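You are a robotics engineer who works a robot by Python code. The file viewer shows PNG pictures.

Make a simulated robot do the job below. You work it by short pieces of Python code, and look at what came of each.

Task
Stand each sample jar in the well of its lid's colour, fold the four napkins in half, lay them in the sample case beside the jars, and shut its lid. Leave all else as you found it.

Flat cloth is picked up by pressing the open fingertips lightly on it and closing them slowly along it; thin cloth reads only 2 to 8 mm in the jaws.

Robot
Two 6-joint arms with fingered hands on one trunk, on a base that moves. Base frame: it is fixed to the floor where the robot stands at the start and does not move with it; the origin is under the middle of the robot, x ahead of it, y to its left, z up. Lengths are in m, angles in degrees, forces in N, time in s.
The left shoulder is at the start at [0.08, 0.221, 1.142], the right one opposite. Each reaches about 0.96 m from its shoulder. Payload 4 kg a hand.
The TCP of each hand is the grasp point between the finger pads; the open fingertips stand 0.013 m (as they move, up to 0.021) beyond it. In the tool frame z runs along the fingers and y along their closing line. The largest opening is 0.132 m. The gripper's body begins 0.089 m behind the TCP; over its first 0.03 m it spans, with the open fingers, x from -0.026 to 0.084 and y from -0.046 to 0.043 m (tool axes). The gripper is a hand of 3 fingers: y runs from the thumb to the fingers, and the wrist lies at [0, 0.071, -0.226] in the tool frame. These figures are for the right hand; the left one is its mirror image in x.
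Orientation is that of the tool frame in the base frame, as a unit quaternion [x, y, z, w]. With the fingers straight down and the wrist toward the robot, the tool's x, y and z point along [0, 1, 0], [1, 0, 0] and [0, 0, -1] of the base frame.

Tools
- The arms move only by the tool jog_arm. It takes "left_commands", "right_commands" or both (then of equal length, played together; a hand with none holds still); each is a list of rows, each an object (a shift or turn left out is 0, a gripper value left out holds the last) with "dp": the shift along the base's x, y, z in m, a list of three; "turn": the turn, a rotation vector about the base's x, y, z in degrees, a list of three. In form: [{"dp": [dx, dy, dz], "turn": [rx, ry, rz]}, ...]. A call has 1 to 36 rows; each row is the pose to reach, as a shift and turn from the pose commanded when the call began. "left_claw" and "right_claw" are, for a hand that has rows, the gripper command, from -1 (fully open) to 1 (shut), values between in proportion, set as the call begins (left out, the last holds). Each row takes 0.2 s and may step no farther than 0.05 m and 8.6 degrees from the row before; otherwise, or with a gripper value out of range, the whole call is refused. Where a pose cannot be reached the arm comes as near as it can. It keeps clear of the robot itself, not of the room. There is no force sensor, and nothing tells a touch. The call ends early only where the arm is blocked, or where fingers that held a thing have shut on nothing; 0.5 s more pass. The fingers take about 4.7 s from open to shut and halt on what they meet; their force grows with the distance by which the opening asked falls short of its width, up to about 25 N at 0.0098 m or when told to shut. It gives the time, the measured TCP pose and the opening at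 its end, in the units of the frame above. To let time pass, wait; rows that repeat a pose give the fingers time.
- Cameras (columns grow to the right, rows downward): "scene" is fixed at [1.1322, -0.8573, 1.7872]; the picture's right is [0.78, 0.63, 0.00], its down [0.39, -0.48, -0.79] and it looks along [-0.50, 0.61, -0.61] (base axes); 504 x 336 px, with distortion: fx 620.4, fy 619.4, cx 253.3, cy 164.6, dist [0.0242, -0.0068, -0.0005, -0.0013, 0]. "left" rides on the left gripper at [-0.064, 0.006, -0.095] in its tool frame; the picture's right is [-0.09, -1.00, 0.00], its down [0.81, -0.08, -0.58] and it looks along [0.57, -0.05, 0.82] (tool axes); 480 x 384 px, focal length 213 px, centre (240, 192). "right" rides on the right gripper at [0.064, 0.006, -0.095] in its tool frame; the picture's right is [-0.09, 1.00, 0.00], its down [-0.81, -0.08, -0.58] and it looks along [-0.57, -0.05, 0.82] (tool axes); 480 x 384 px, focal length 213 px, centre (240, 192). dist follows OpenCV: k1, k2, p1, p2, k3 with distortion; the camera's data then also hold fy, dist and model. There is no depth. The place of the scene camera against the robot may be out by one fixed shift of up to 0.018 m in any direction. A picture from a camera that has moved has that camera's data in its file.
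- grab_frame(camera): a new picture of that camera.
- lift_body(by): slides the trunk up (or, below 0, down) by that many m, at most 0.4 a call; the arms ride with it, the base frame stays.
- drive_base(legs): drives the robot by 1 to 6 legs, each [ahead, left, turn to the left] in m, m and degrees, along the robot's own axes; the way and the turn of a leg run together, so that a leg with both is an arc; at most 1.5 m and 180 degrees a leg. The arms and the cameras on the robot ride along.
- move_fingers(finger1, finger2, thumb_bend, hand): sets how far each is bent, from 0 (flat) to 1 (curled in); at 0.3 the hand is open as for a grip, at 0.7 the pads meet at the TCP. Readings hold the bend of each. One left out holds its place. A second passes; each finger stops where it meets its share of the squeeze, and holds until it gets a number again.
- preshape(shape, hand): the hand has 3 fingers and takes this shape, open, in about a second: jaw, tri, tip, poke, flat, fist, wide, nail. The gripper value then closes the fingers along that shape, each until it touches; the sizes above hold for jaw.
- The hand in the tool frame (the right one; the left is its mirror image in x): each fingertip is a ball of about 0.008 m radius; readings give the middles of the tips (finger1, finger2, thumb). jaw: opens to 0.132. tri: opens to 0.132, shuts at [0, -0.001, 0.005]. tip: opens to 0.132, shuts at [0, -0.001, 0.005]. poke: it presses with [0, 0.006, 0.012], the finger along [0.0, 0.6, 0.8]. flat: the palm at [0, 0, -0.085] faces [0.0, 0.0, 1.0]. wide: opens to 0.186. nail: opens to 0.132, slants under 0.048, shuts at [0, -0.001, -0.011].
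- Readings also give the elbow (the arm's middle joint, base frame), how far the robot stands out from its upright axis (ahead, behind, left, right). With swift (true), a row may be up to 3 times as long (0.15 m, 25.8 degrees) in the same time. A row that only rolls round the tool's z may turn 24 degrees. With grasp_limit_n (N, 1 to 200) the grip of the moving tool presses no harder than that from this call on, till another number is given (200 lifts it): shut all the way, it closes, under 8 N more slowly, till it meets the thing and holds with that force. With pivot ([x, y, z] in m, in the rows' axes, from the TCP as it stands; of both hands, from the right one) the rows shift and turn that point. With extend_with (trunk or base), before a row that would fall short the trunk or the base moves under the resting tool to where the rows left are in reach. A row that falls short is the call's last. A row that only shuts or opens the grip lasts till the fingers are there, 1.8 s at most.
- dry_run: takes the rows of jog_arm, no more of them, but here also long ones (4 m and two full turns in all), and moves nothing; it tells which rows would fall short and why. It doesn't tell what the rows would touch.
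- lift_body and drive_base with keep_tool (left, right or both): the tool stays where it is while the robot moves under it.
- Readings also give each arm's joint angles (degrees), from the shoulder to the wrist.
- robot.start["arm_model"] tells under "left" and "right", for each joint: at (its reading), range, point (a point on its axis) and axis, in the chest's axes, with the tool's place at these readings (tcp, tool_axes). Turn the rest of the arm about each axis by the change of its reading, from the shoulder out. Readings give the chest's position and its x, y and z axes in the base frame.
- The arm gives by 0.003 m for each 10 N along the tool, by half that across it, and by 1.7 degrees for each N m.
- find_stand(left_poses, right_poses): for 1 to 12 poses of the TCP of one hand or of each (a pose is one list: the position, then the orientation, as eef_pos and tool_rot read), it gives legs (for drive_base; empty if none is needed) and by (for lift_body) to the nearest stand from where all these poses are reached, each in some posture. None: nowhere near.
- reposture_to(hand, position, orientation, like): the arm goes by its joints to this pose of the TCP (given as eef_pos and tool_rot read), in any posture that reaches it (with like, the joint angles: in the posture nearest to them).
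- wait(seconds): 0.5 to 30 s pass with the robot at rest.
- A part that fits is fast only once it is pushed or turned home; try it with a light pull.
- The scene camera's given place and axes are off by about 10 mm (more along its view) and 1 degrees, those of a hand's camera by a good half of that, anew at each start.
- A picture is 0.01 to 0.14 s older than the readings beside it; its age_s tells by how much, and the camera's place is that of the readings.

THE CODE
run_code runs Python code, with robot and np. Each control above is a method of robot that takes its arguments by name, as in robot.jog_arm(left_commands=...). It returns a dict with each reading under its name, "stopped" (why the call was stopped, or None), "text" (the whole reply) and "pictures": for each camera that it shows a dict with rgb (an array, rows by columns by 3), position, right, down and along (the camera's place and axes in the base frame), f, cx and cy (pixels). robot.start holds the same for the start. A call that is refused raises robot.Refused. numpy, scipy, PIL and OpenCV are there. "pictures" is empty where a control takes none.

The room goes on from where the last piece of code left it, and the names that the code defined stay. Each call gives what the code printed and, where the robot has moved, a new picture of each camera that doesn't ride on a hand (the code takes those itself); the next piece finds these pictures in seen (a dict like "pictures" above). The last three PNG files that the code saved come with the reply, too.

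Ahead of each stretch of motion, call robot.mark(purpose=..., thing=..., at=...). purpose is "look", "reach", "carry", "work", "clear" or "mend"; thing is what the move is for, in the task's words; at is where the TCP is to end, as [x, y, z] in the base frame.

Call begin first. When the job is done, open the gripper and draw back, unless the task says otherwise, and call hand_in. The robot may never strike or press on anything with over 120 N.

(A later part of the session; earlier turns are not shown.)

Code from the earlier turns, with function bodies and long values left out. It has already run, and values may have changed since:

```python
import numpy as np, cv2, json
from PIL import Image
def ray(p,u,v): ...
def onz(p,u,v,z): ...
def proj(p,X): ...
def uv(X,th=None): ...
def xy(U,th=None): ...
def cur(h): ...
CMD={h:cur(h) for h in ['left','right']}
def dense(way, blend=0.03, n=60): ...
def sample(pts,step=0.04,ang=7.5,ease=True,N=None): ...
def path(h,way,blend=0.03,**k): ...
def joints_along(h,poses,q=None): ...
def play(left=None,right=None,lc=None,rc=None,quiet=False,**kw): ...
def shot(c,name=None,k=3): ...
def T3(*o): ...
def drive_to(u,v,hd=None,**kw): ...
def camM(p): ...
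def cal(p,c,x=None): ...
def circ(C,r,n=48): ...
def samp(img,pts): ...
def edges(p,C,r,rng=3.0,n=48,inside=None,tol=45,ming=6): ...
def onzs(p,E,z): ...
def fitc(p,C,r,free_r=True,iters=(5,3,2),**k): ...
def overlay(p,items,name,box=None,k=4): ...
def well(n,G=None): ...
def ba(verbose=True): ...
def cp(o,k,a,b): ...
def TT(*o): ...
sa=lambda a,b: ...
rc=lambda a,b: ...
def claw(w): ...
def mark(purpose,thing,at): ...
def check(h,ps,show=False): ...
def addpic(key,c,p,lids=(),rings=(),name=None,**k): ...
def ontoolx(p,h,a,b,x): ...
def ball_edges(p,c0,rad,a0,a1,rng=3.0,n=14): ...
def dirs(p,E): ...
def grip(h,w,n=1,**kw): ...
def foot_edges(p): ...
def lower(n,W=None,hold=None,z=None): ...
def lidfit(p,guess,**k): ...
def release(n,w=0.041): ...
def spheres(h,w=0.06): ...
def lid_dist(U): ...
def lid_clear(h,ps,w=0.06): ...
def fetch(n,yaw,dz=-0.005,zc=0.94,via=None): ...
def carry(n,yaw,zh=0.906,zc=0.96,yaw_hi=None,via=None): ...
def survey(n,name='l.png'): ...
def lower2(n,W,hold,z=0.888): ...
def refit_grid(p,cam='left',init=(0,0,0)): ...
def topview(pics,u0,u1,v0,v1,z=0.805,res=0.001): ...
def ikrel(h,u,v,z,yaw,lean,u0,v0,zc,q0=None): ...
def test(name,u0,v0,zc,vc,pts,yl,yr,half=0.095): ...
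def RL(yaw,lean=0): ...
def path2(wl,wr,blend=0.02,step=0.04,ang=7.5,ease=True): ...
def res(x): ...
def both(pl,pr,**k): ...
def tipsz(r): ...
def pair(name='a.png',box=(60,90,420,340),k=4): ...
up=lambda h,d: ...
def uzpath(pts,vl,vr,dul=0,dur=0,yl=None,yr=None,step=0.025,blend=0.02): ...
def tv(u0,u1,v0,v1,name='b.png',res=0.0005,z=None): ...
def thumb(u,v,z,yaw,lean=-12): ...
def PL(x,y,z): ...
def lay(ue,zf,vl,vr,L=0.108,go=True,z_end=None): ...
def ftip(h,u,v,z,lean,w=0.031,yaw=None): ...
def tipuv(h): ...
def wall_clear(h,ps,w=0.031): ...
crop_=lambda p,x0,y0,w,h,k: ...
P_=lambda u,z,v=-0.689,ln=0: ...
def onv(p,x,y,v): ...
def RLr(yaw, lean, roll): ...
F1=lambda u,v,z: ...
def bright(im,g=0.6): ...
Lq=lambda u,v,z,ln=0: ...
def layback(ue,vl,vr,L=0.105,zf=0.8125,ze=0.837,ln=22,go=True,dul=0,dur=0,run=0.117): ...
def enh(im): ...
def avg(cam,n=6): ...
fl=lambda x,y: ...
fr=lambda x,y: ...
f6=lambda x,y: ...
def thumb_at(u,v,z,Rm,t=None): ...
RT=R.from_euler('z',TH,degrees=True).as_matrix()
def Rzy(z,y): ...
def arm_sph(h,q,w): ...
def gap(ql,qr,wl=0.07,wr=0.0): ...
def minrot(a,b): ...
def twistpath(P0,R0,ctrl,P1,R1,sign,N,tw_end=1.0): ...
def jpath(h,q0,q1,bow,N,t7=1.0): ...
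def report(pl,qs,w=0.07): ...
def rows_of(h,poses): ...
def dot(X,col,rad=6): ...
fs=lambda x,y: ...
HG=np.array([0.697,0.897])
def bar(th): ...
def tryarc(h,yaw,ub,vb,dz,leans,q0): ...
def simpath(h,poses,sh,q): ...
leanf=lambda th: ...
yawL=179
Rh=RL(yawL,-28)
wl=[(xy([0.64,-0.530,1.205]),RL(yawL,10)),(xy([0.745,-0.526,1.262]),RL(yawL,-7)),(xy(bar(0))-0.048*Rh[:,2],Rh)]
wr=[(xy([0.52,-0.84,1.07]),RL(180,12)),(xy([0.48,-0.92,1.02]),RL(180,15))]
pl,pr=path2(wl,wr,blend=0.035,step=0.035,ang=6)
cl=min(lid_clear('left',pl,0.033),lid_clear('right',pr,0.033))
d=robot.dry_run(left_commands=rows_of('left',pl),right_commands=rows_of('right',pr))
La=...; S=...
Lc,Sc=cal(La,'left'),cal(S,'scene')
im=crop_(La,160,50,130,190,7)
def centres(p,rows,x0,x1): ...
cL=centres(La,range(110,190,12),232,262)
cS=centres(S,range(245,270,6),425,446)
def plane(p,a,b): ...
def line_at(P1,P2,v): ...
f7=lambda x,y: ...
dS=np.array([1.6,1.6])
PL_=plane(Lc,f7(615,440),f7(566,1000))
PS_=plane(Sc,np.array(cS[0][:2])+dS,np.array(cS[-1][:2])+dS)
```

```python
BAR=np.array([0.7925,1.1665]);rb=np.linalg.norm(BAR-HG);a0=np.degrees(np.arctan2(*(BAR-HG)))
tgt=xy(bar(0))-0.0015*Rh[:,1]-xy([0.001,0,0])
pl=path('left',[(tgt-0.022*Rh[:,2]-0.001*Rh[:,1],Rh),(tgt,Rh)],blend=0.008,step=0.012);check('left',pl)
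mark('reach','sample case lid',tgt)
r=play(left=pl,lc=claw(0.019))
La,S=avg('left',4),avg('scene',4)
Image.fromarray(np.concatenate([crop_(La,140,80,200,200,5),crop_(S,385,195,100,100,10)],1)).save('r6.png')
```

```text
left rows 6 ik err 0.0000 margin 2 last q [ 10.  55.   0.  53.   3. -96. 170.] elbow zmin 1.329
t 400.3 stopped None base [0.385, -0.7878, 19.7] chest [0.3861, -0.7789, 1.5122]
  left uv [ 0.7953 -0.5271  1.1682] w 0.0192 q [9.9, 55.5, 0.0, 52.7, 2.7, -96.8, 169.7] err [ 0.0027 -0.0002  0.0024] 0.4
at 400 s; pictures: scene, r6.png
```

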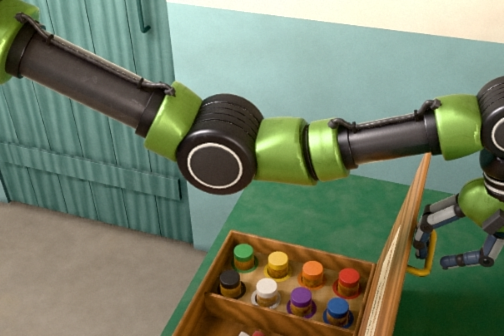

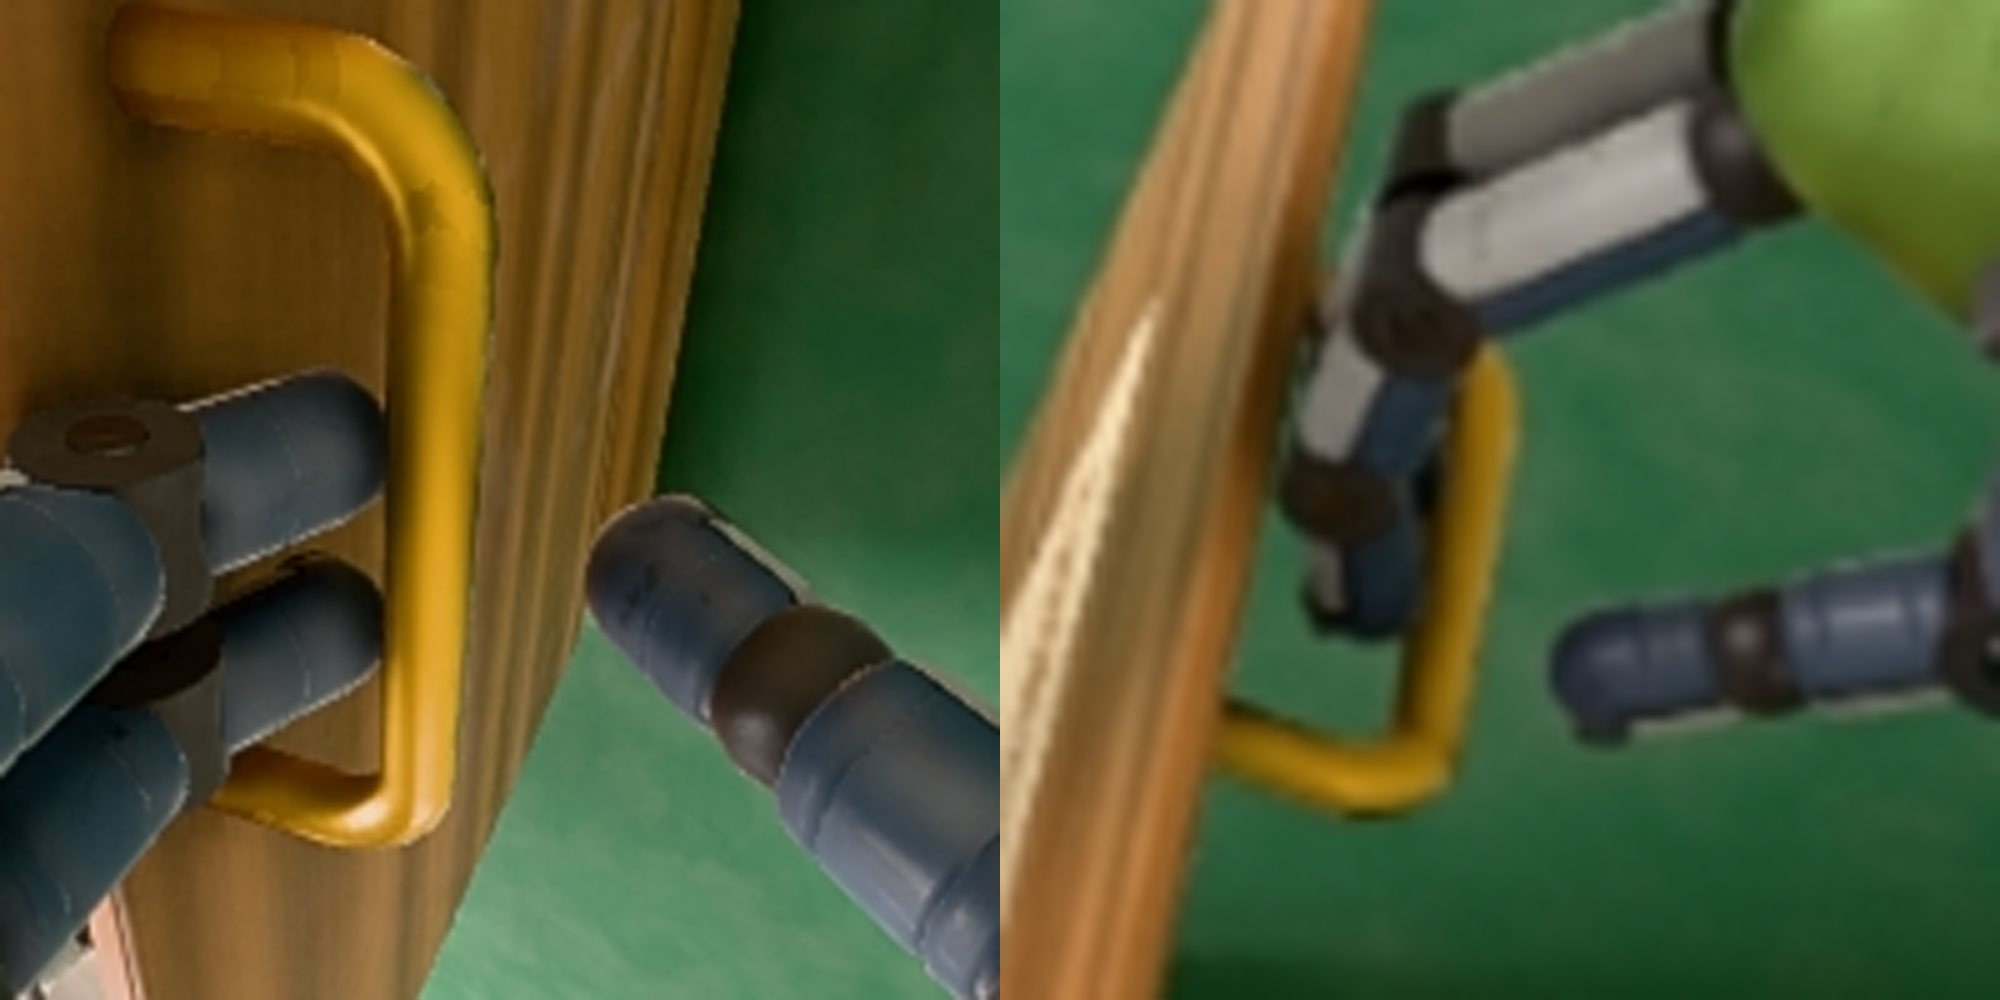

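```python
Lc,Sc=cal(La,'left'),cal(S,'scene')
f5=lambda x,y:(140+x/5-0.4,80+y/5-0.4);f10=lambda x,y:np.array((385+(x-1000)/10-0.45,195+y/10-0.45))
for t in tipuv('left'): print(t,(proj(Sc,np.array([xy(t)]))[0]-[385,195]+0.45)*10+[1000,0])
PL_=plane(Lc,f5(442,280),f5(418,740));PS_=plane(Sc,f10(1482,440)+dS,f10(1432,720)+dS)
b=line_at(PL_,PS_,-0.526);print('bar',b,'radius',np.linalg.norm(b[[0,2]]-HG),rb)
P0,R0=cur('left');print('in tool',R0.T@(xy(b)-P0))
S_prev=Image.open('/workdir/runs/start0/r1.png')
S_now=crop_(S,340,130,130,206,6)
Image.fromarray(np.concatenate([np.array(S_prev)[...,:3],S_now],1)).save('r7.png')
S0=S
```

```text
[ 0.7759 -0.5146  1.1713] [1407.0906  492.8637]
[ 0.7748 -0.5388  1.1729] [1378.2643  600.9571]
[ 0.8099 -0.5273  1.1566] [1631.9662  686.3046]
bar [ 0.7869 -0.526   1.1704] radius 0.28780011224842517 0.28592044348035006
in tool [-0.001   0.0084  0.002 ]
at 400 s; pictures: r7.png
```

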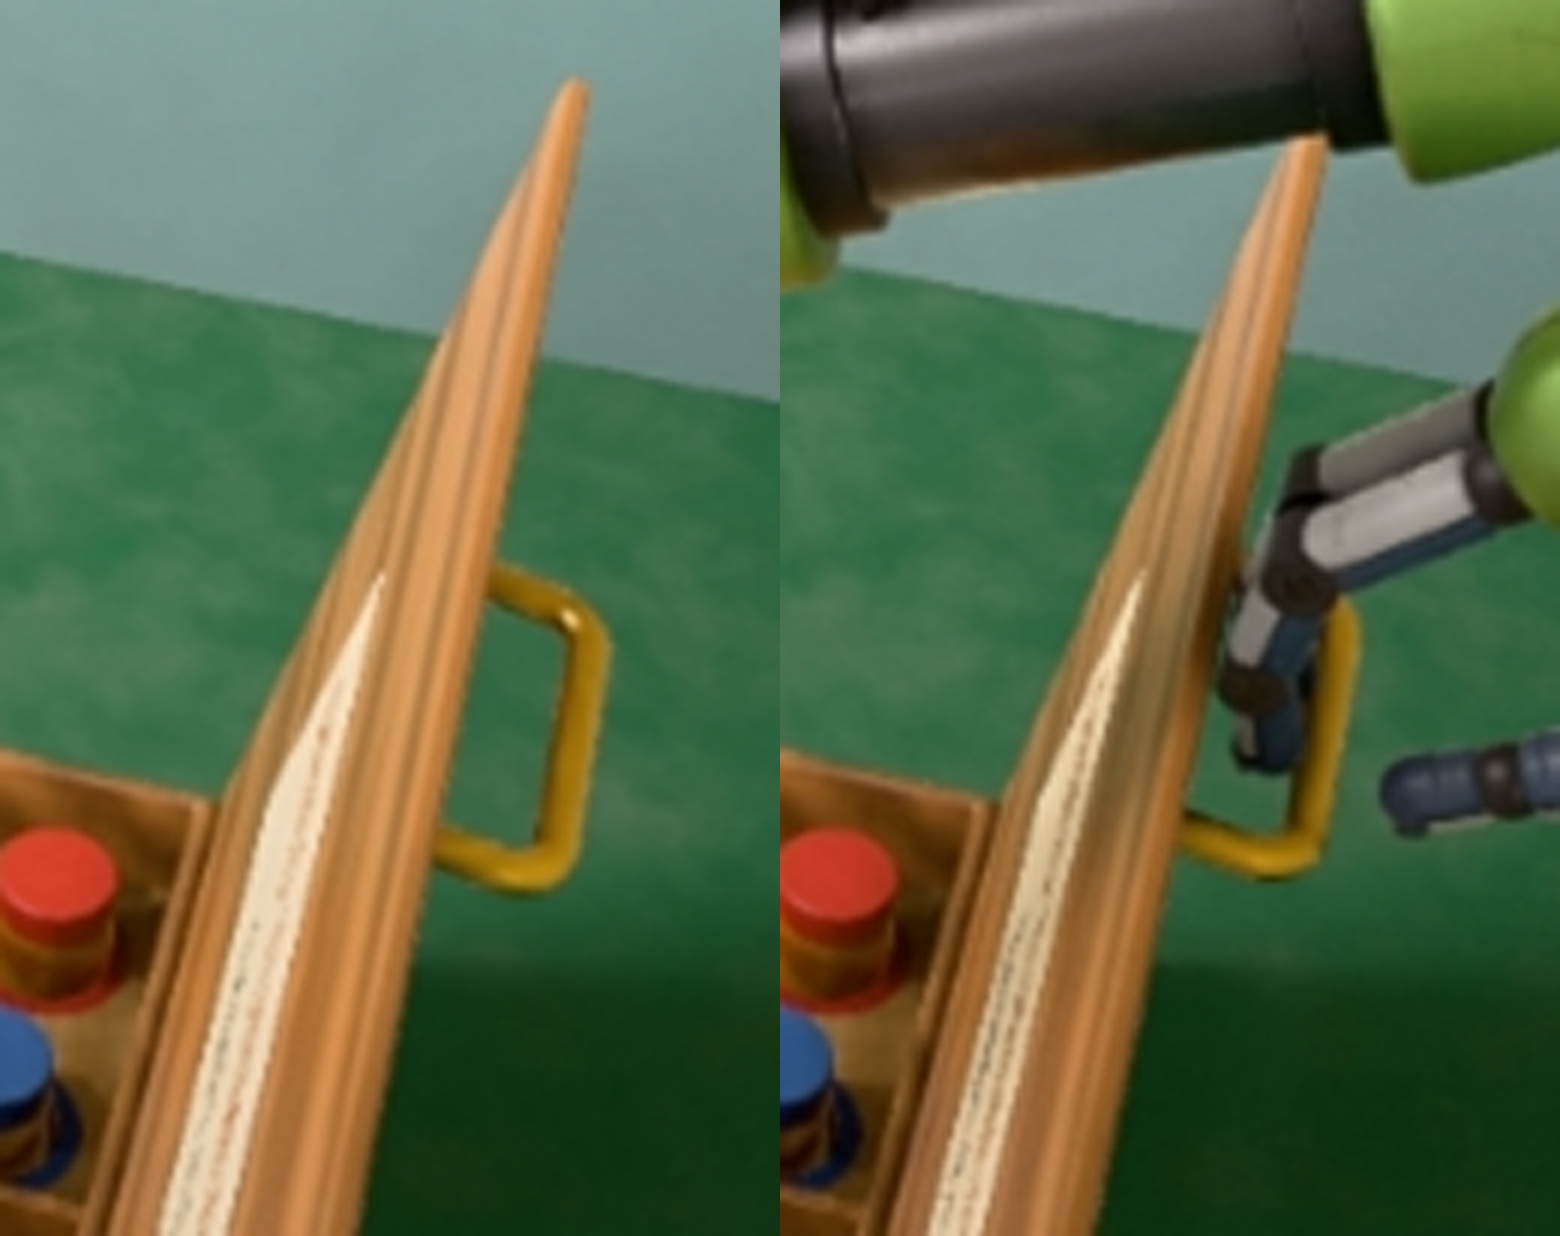

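```python
Rh2=RL(yawL,-31)
tgt=xy([0.7875,-0.526,1.1688])
pl=sample(dense([CMD['left'],(tgt,Rh2)]),0.003,2,True,4);check('left',pl)
mark('reach','sample case lid',tgt)
r=play(left=pl+[pl[-1]],lc=1,grasp_limit_n=22)
tipsz(r)
La,S=avg('left',4),avg('scene',4)
Image.fromarray(np.concatenate([crop_(La,140,80,200,200,5),crop_(S,385,195,100,100,10)],1)).save('r8.png')
```

```text
left rows 4 ik err 0.0000 margin 2 last q [ 10.  57.   0.  49.   2. -98. 170.] elbow zmin 1.332
t 402.3 stopped None base [0.3849, -0.7878, 19.7] chest [0.3866, -0.7782, 1.5121]
  left uv [ 0.7888 -0.5268  1.1673] w 0.0096 q [9.9, 56.4, 0.0, 50.5, 2.3, -98.2, 169.8] err [ 0.0015 -0.0003 -0.0015] 0.3
   left cmd z 1.1688 meas z 1.1673 w 0.0096 bend [0.65, 0.65, 0.73] tips [[-0.0112, 0.0164, 0.0043], [0.0116, 0.016, 0.0048], [0.0004, -0.0055, 0.0022]]
   right cmd z 1.0200 meas z 1.0199 w 0.0794 bend [0.46, 0.46, 0.46] tips [[0.0118, 0.0466, 0.0053], [-0.0117, 0.0477, 0.0052], [-0.0001, -0.0495, 0.0039]]
at 402 s; pictures: scene, r8.png
```

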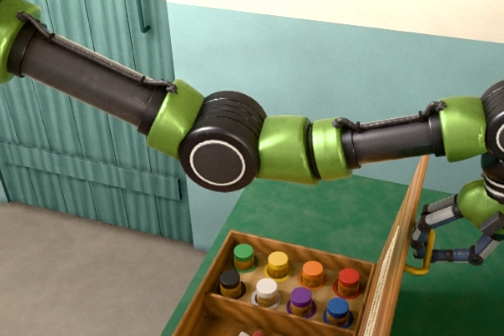

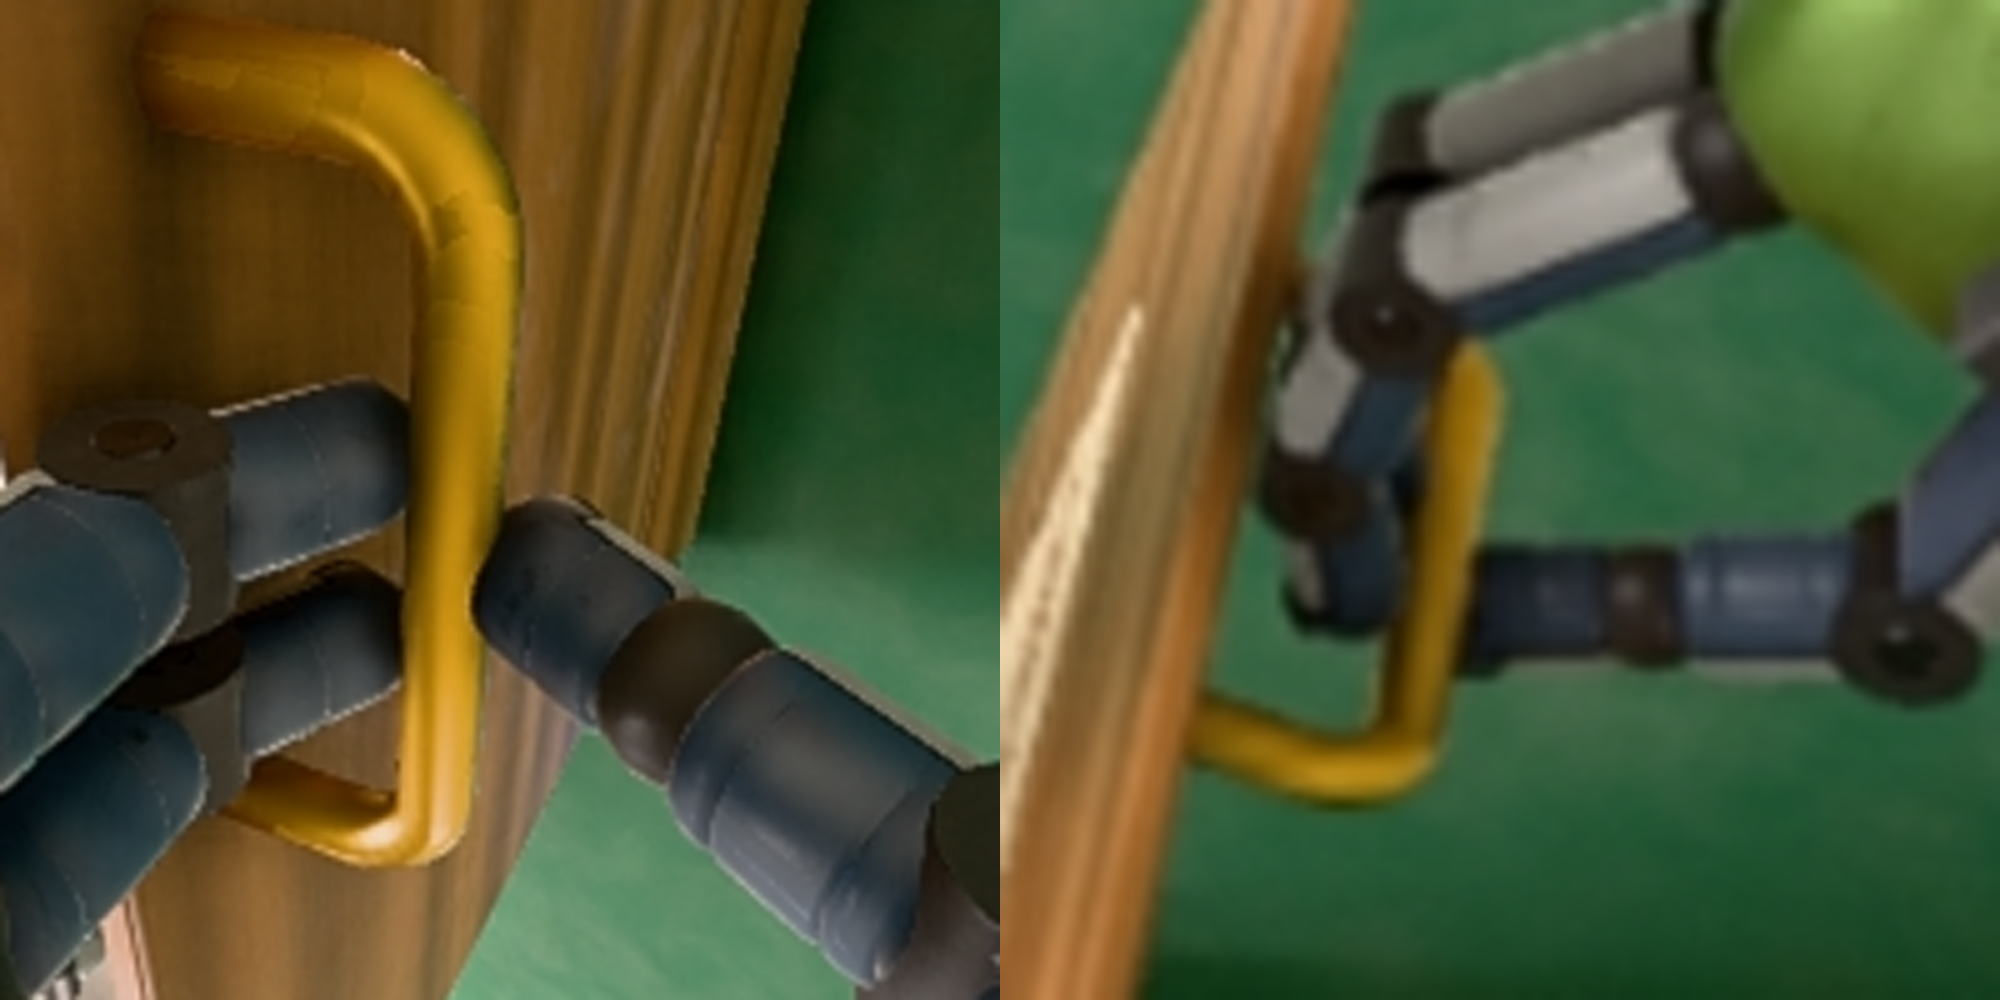

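```python
HG=np.array([0.696,0.895]);off_=np.array([0,0.005,0.002])
P0,R0=CMD['left'];b=uv(P0+R0@off_);BAR=b[[0,2]];rb=np.linalg.norm(BAR-HG)-0.0005;a0=np.degrees(np.arctan2(*(BAR-HG)));print(b,rb,a0)
leanf=lambda th:np.interp(th,[0,10,20,35,55,75,100],[-31,-26,-19,-9,0,6,10])
def lidpose(th,dr=0):
    a=np.radians(a0-th);Rm_=RL(yawL,leanf(th));return (xy([HG[0]+(rb+dr)*np.sin(a),-0.526,HG[1]+(rb+dr)*np.cos(a)])-Rm_@off_,Rm_)
full=[lidpose(t) for t in np.arange(2,101,4)]
Q=np.array([q for q,e in joints_along('left',full)]);print(np.round(Q.min(0)),np.round(Q.max(0)));check('left',full)
d=robot.dry_run(left_commands=rows_of('left',full));print(d['text'][:200])
if 'fall short' not in d['text']:
    mark('work','sample case lid',lidpose(100)[0])
    r=play(left=[lidpose(t) for t in (1.5,4,7.5,11.5,16,20.5,25,28.5,30)])
    tipsz(r)
    La,Ra,S=avg('left',3),avg('right',3),avg('scene',3)
    Image.fromarray(bright(np.concatenate([cv2.resize(p['rgb'],None,fx=2.0,fy=2.0,interpolation=cv2.INTER_CUBIC) for p in (La,Ra)],1),0.8)).save('r9.png')
```

```text
[ 0.7822 -0.5259  1.1697] 0.28736486355355007 17.421152084547764
[  10.  -32.    0.   56.    2. -111.  127.] [ 42.  54.   0. 139.  38. -59. 170.]
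left rows 25 ik err 0.0000 margin 2 last q [ 42. -32.   0. 125.  38. -59. 127.] elbow zmin 1.135
left hand would fall short: row 20, 21, 22, 23, 24, 25 (row 20: the arm would meet the robot's body; short by 0.004 m and 0.0 degrees; no clear posture reaches the last pose from here; it does with th
at 402 s; pictures: scene
```

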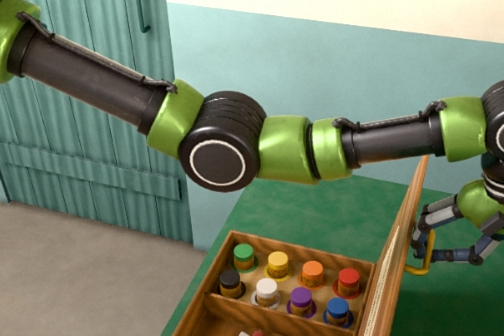

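```python
for end in ((-4,-2,0),(-7,-6,-6),(-8,-10,-12)):
    leanf=lambda th,end=end:np.interp(th,[0,10,20,35,55,75,100],[-31,-26,-19,-10,*end])
    full=[lidpose(t) for t in list(np.arange(2,101,4))+[101]]
    Q=np.array([q for q,e in joints_along('left',full)]);print(end,np.round(Q.min(0)),np.round(Q.max(0)))
    p,Rm_=full[-1];up=[(p+np.array([0,0,z]),Rm_) for z in (0.03,0.06,0.10)]
    d=robot.dry_run(left_commands=rows_of('left',full+up));print(d['text'][:160])
```

```text
(-4, -2, 0) [  10.  -28.    0.   56.    2. -111.  138.] [ 35.  54.   0. 137.  25. -63. 170.]
left hand would fall short: row 23, 24, 25, 26, 27, 28, 29 (row 23: the arm would meet the robot's body; short by 0.019 m and 0.0 degrees; the last pose is in r
(-7, -6, -6) [  10.  -25.    0.   56.    2. -111.  145.] [ 32.  54.   0. 135.  19. -69. 170.]
left hand would fall short: row 25, 26, 27, 28 (row 25: the arm would meet the robot's body; short by 0.016 m and 0.0 degrees; another posture of the arm reache
(-8, -10, -12) [  10.  -21.    0.   56.    2. -111.  149.] [ 29.  54.   0. 134.  14. -75. 170.]
every row is in reach
left fingertips at the last pose, as now bent (base frame): [[0.549, -0.351, 1.026], [0.557, -0.374, 1.026], [0.573, -0.356, 1.025]]
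at 402 s; pictures: scene
```

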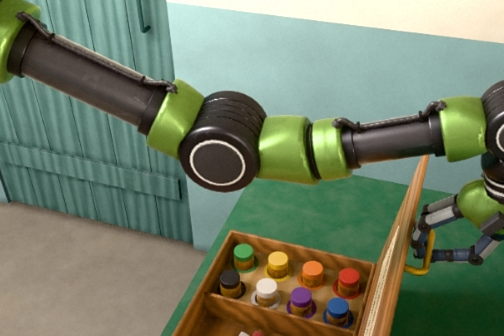

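```python
leanf=lambda th:np.interp(th,[0,10,20,35,55,75,100],[-31,-26,-19,-11,-10,-12,-15])
full=[lidpose(t) for t in list(np.arange(2,101,4))+[101]]
e,m=check('left',full)
d=robot.dry_run(left_commands=rows_of('left',full));print(d['text'][:60])
if 'fall short' not in d['text']:
    mark('work','sample case lid',lidpose(100)[0])
    r=play(left=[lidpose(t) for t in (1.5,4,7.5,11.5,16,20.5,25,28.5,30)])
    tipsz(r)
    La,Ra,S=avg('left',3),avg('right',3),avg('scene',3)
    Image.fromarray(bright(np.concatenate([cv2.resize(p['rgb'],None,fx=2.0,fy=2.0,interpolation=cv2.INTER_CUBIC) for p in (La,Ra)],1),0.8)).save('s1.png')
```

```text
left rows 26 ik err 0.0000 margin 2 last q [ 27. -20.   0. 119.  12. -77. 151.] elbow zmin 1.135
every row is in reach
left fingertips at the last pose, as n
t 404.6 stopped None base [0.3849, -0.7878, 19.7] chest [0.386, -0.7784, 1.5122]
  left uv [ 0.6406 -0.5268  1.1775] w 0.0077 q [14.6, 25.4, 0.0, 111.7, 7.6, -111.1, 168.8] err [ 0.002  -0.      0.0013] 0.3
   left cmd z 1.1762 meas z 1.1775 w 0.0077 bend [0.66, 0.66, 0.72] tips [[-0.0118, 0.0147, 0.0056], [0.0124, 0.0159, 0.0051], [0.0, -0.0059, 0.0033]]
   right cmd z 1.0200 meas z 1.0198 w 0.0794 bend [0.46, 0.46, 0.46] tips [[0.0118, 0.0466, 0.0053], [-0.0117, 0.0477, 0.0052], [-0.0001, -0.0495, 0.0039]]
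at 405 s; pictures: scene, s1.png
```

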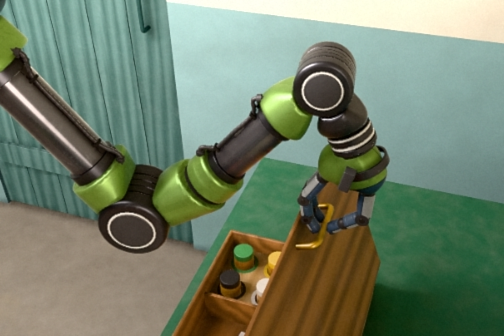

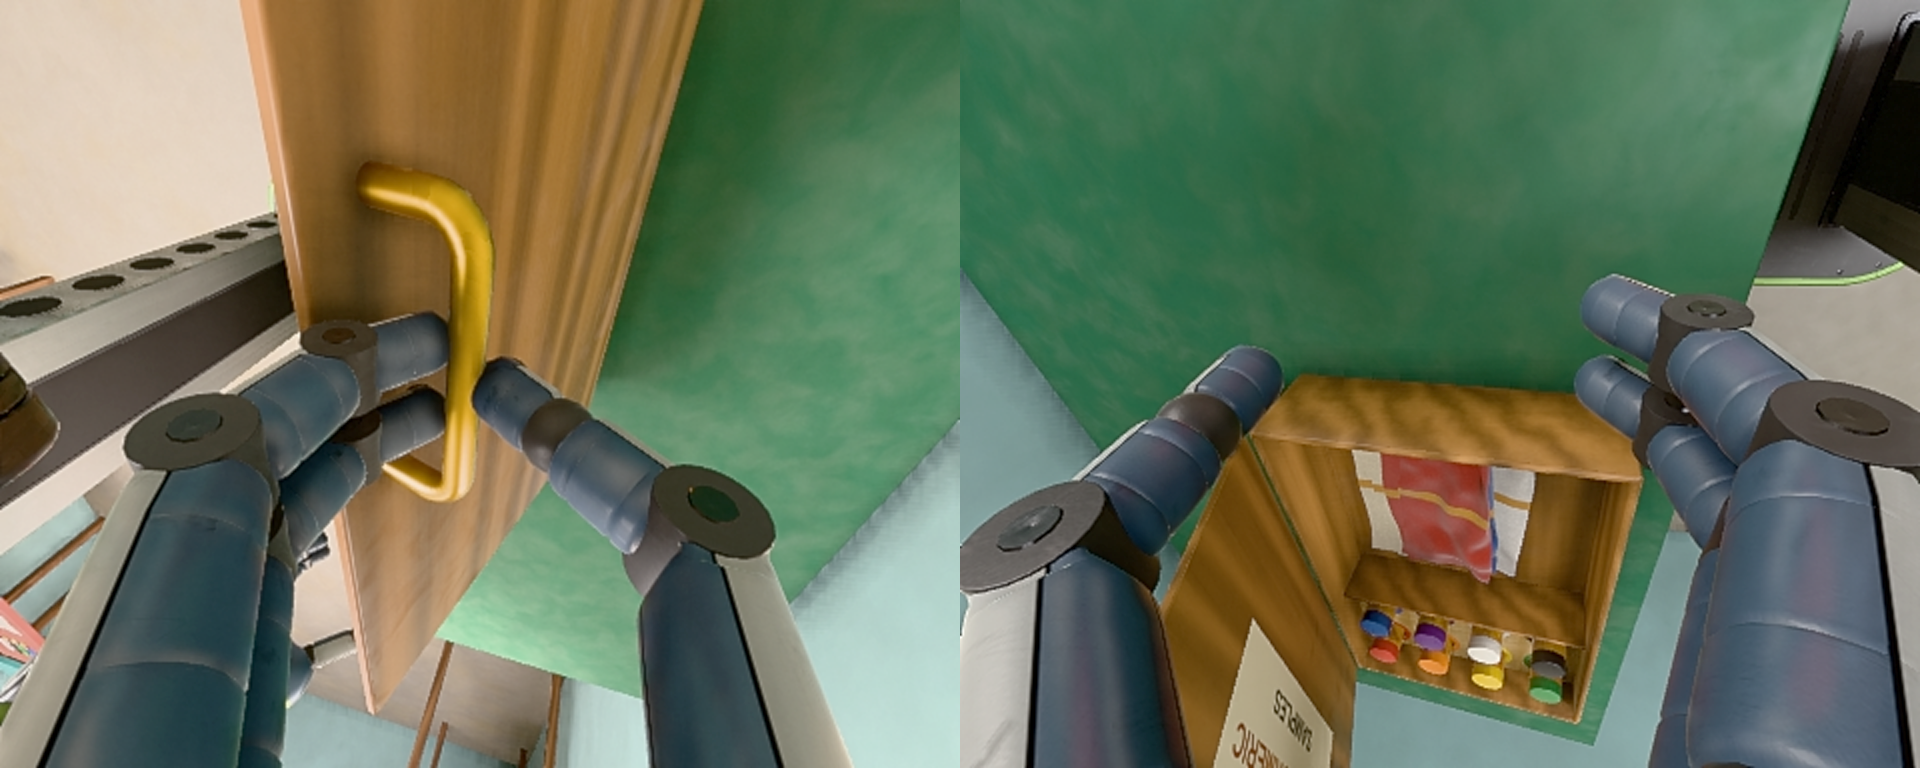

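```python
ths=[32,36,41,46.5,52,57.5,63,68.5,74,79,83.5,87.5,90.5,92.5,93.5]
r=play(left=[lidpose(t,0.0008) for t in ths])
tipsz(r)
La,Ra,S=avg('left',3),avg('right',3),avg('scene',3)
Image.fromarray(bright(np.concatenate([cv2.resize(p['rgb'],None,fx=2.0,fy=2.0,interpolation=cv2.INTER_CUBIC) for p in (La,Ra)],1),0.8)).save('s2.png')
```

```text
STOPPED time_s: 407.6
left_eef_pos: [0.5775, -0.354, 0.9799]
left_tool_rot: [0.805, -0.58, -0.069, 0.1]
left_grip_width: 0.0
left_shape: jaw
left_bend: [0.7, 0.7, 0.7]
left_fingertips: [[-0.0116, 0.007, 0.0046], [0.012, 0.0064, 0.0054], [0.0002, -0.0036, 0.0038]]
left_joint angles: [26.8, -17.6, 0.0, 126.2, 12.2, -85.3, 153.7]
left_elbow: [0.331, -0.601, 1.143]
right_eef_pos: [0.76, -0.7077, 1.02]
right_tool_rot: [0.809, -0.573, 0.074, -0.106]
right_grip_width: 0.0794
right_shape: jaw
right_bend: [0.46, 0.46, 0.46]
right_fingertips: [[0.0118, 0.0466, 0.0053], [-0.0117, 0.0477, 0.0052], [-0.0001, -0.0495, 0.0039]]
right_joint angles: [-43.2, -21.1, 0.0, 129.5, -37.4, -67.4, -135.0]
right_elbow: [0.487, -1.05, 1.149]
left joints allow a turn about the tool's z of: [50.0, -10.0]
trunk travel left (down, up): [-0.765, 0.075]
robot x, y, heading: [0.3849, -0.7878, 19.7]
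stands out: [0.44, 0.29, 0.42, 0.37]
chest position: [0.3837, -0.7794, 1.5121]
chest axes: [[0.942, 0.3357, -0.0005], [-0.3357, 0.942, -0.0002], [0.0004, 0.0004, 1.0]]
stopped in row 14 (left hand): the held thing left the tool; the commanded pose is now the measured one
t 407.6 stopped stopped in row 14 (left hand): the held thing left the tool; the commanded pose is now the measured one base [0.3849, -0.7878, 19.7] chest [0.3837, -0.7794, 1.5121]
  left uv [ 0.4262 -0.5265  0.9799] w 0.0 q [26.8, -17.6, 0.0, 126.2, 12.2, -85.3, 153.7] err [0. 0. 0.] 0.0
   left cmd z 0.9799 meas z 0.9799 w 0.0 bend [0.7, 0.7, 0.7] tips [[-0.0116, 0.007, 0.0046], [0.012, 0.0064, 0.0054], [0.0002, -0.0036, 0.0038]]
   right cmd z 1.0200 meas z 1.0200 w 0.0794 bend [0.46, 0.46, 0.46] tips [[0.0118, 0.0466, 0.0053], [-0.0117, 0.0477, 0.0052], [-0.0001, -0.0495, 0.0039]]
at 408 s; pictures: scene, s2.png
```

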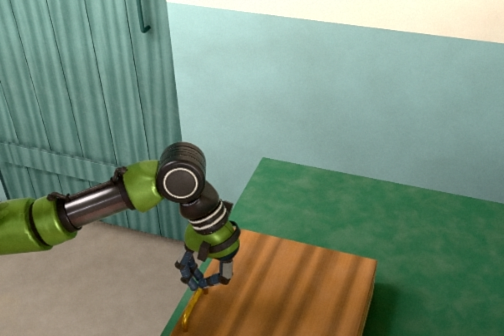

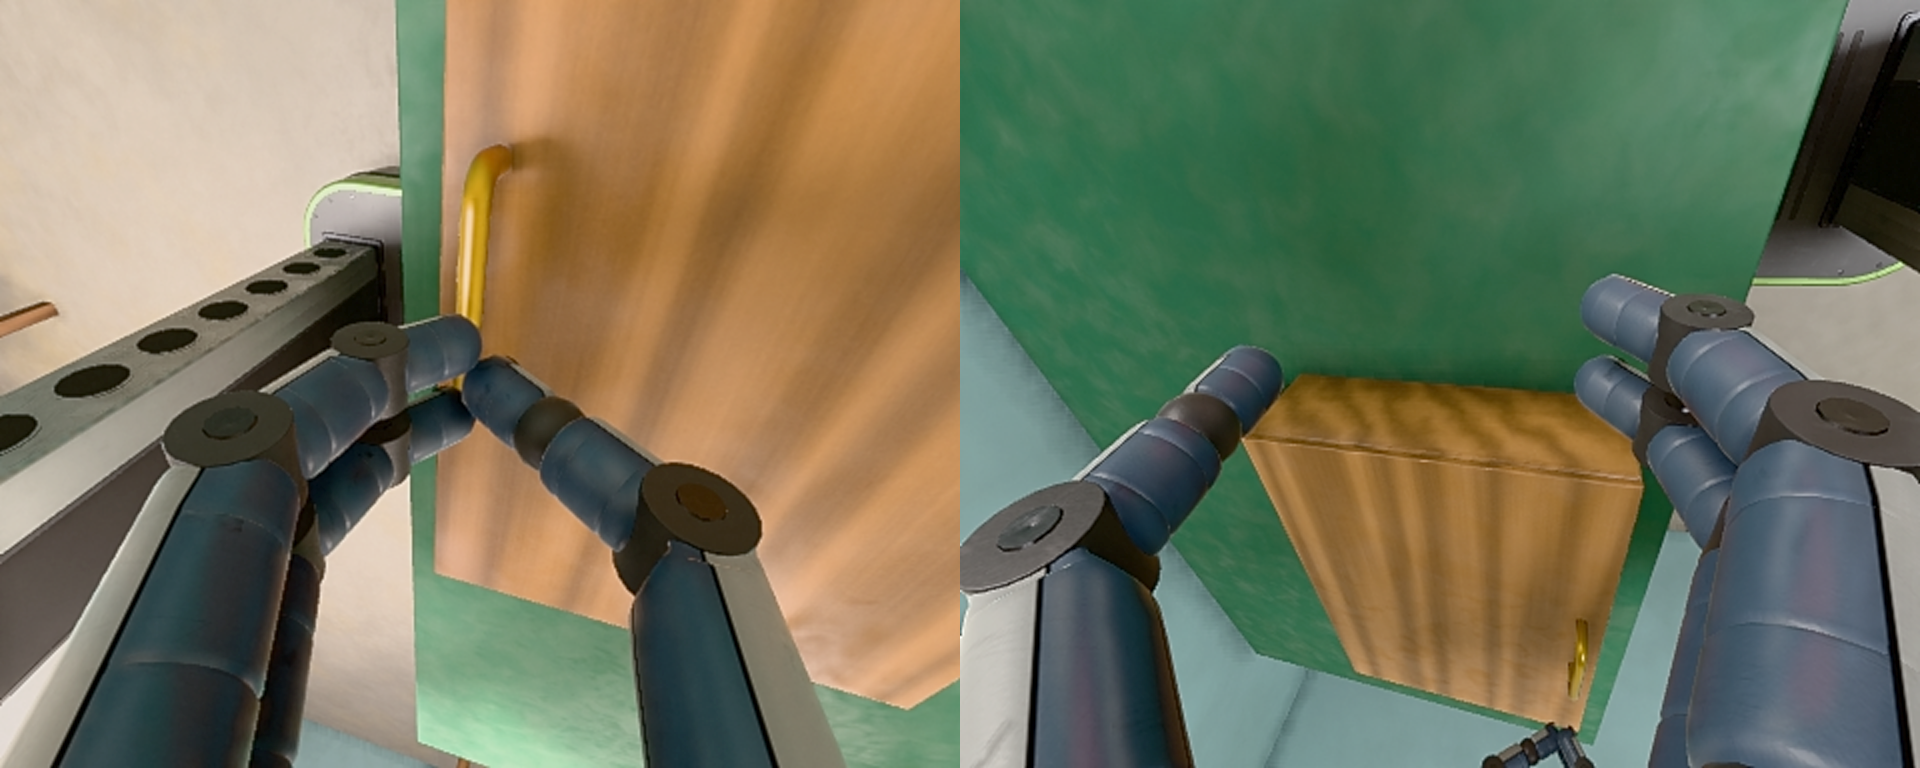

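```python
La,Ra,S=avg('left',8),avg('right',8),avg('scene',6)
Image.fromarray(bright(crop_(Ra,130,170,230,90,8),0.7)).save('s3.png')
Lc,Rc,Sc=cal(La,'left'),cal(Ra,'right'),cal(S,'scene')
print('front right top corner',TT((Lc,(217.5,286)),(Rc,(340.5,242))))
Image.fromarray(topview([Rc,Sc],0.35,0.74,-0.80,-0.26,0.903,0.0007)).save('s4.png')
for n,px in (('front left',(231,230)),('back left',(376,260))): print(n,uv(onz(Sc,*px,0.903)))
print('handle top',TT((Lc,(240,82)),(Sc,(200.5,292))))
```

```text
front right top corner (array([ 0.3879, -0.7571,  0.899 ]), array([0.0001, 0.0001]))
front left [ 0.394  -0.3113  0.903 ]
back left [ 0.6937 -0.3012  0.903 ]
handle top (array([ 0.4012, -0.484 ,  0.9011]), array([0.001, 0.001]))
at 408 s; pictures: s3.png, s4.png
```

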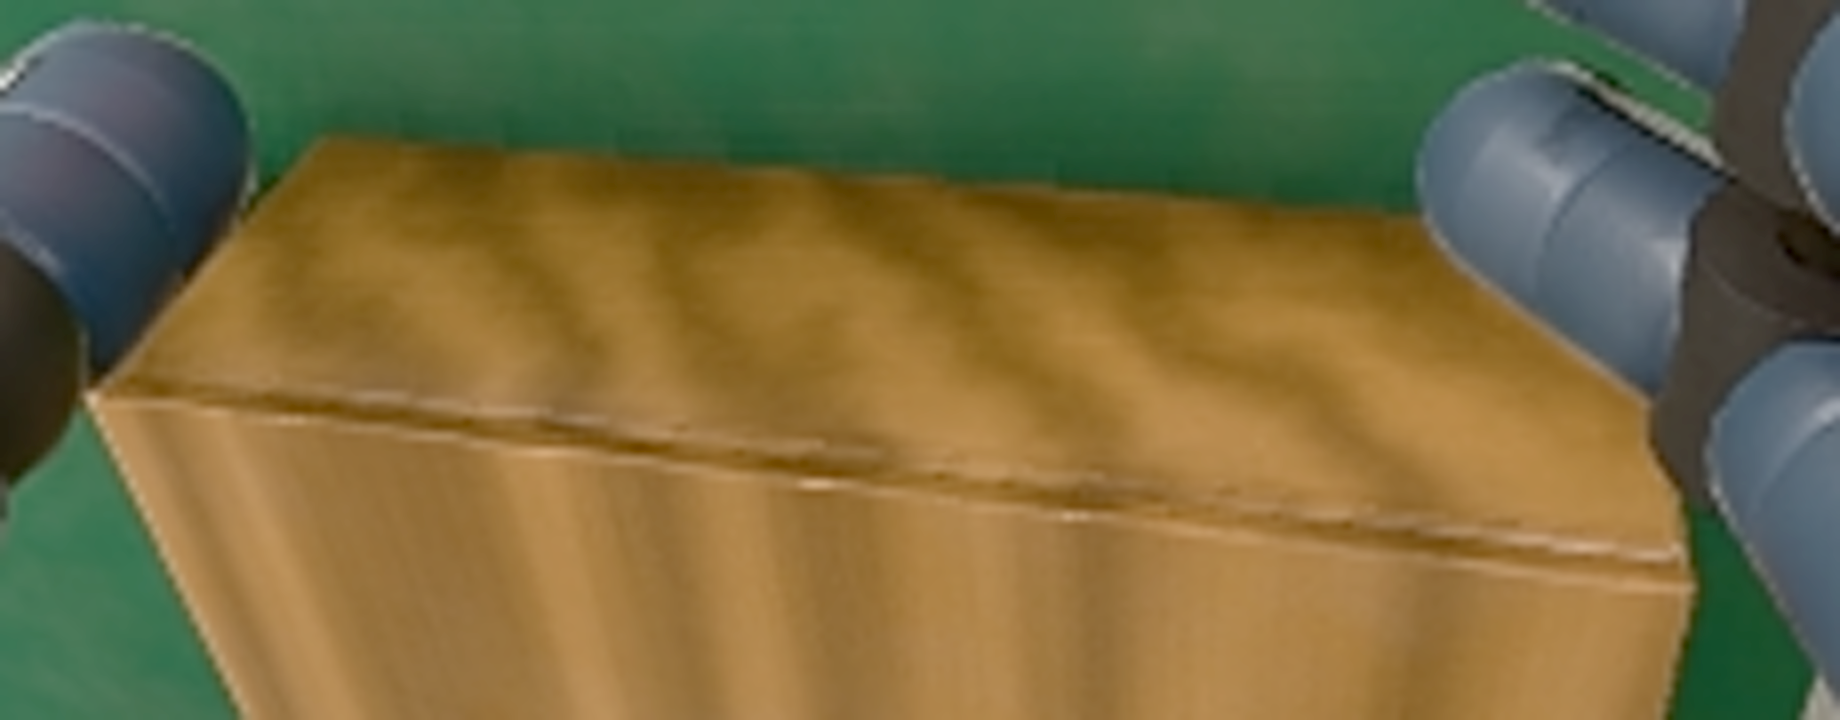

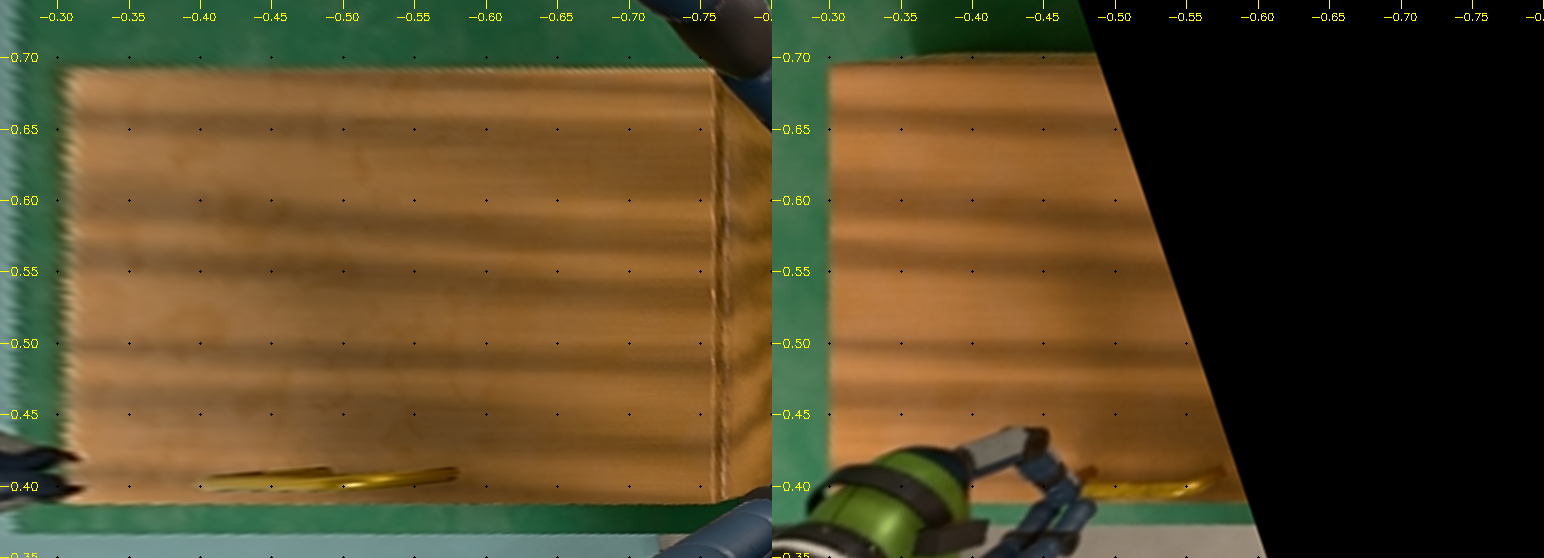

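```python
pl=path('left',[(xy([0.455,-0.526,1.09]),RL(yawL,-8))],step=0.022,ang=4);check('left',pl)
d=robot.dry_run(left_commands=rows_of('left',pl));print(d['text'][:80])
if 'fall short' not in d['text']:
    mark('clear','sample case lid',pl[-1][0])
    r=play(left=pl,right=[CMD['right']],lc=-1,rc=-1)
    La,Ra=avg('left',3),avg('right',3)
    Image.fromarray(bright(np.concatenate([cv2.resize(p['rgb'],None,fx=2.0,fy=2.0,interpolation=cv2.INTER_CUBIC) for p in (La,Ra)],1),0.8)).save('s5.png')
```

```text
left rows 7 ik err 0.0000 margin 9 last q [  26.   -9.    0.  138.   14. -100.  159.] elbow zmin 1.136
every row is in reach
left fingertips at the last pose, as now bent (base frame)
t 410.4 stopped None base [0.3849, -0.7878, 19.7] chest [0.3842, -0.7791, 1.5121]
  left uv [ 0.4557 -0.526   1.0886] w 0.1318 q [26.2, -9.6, 0.0, 138.7, 14.3, -100.0, 158.8] err [ 0.0006  0.0002 -0.0014] 0.3
  right uv [ 0.4806 -0.9207  1.0198] w 0.1308 q [-43.2, -21.1, 0.0, 129.5, -37.4, -67.4, -135.0] err [ 0.0008 -0.0005 -0.0002] 0.2
at 410 s; pictures: scene, s5.png
```

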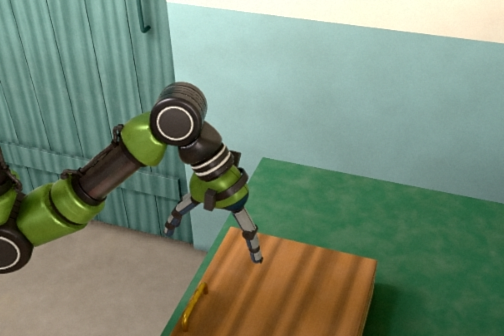

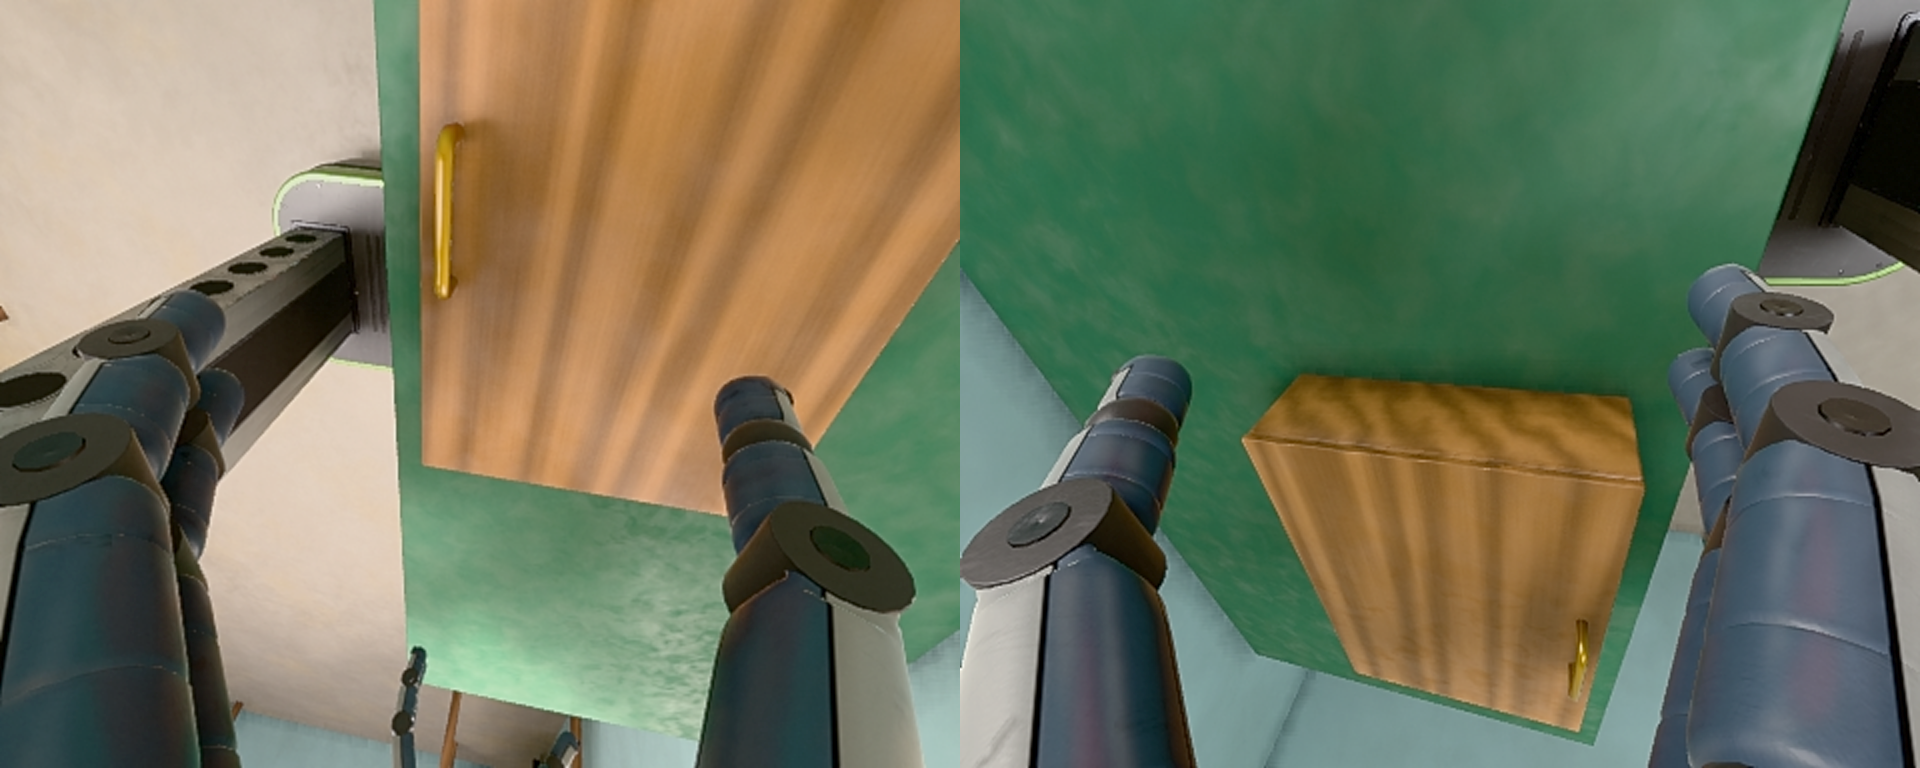

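Request:
hand_in()

```text
Handed in.
```

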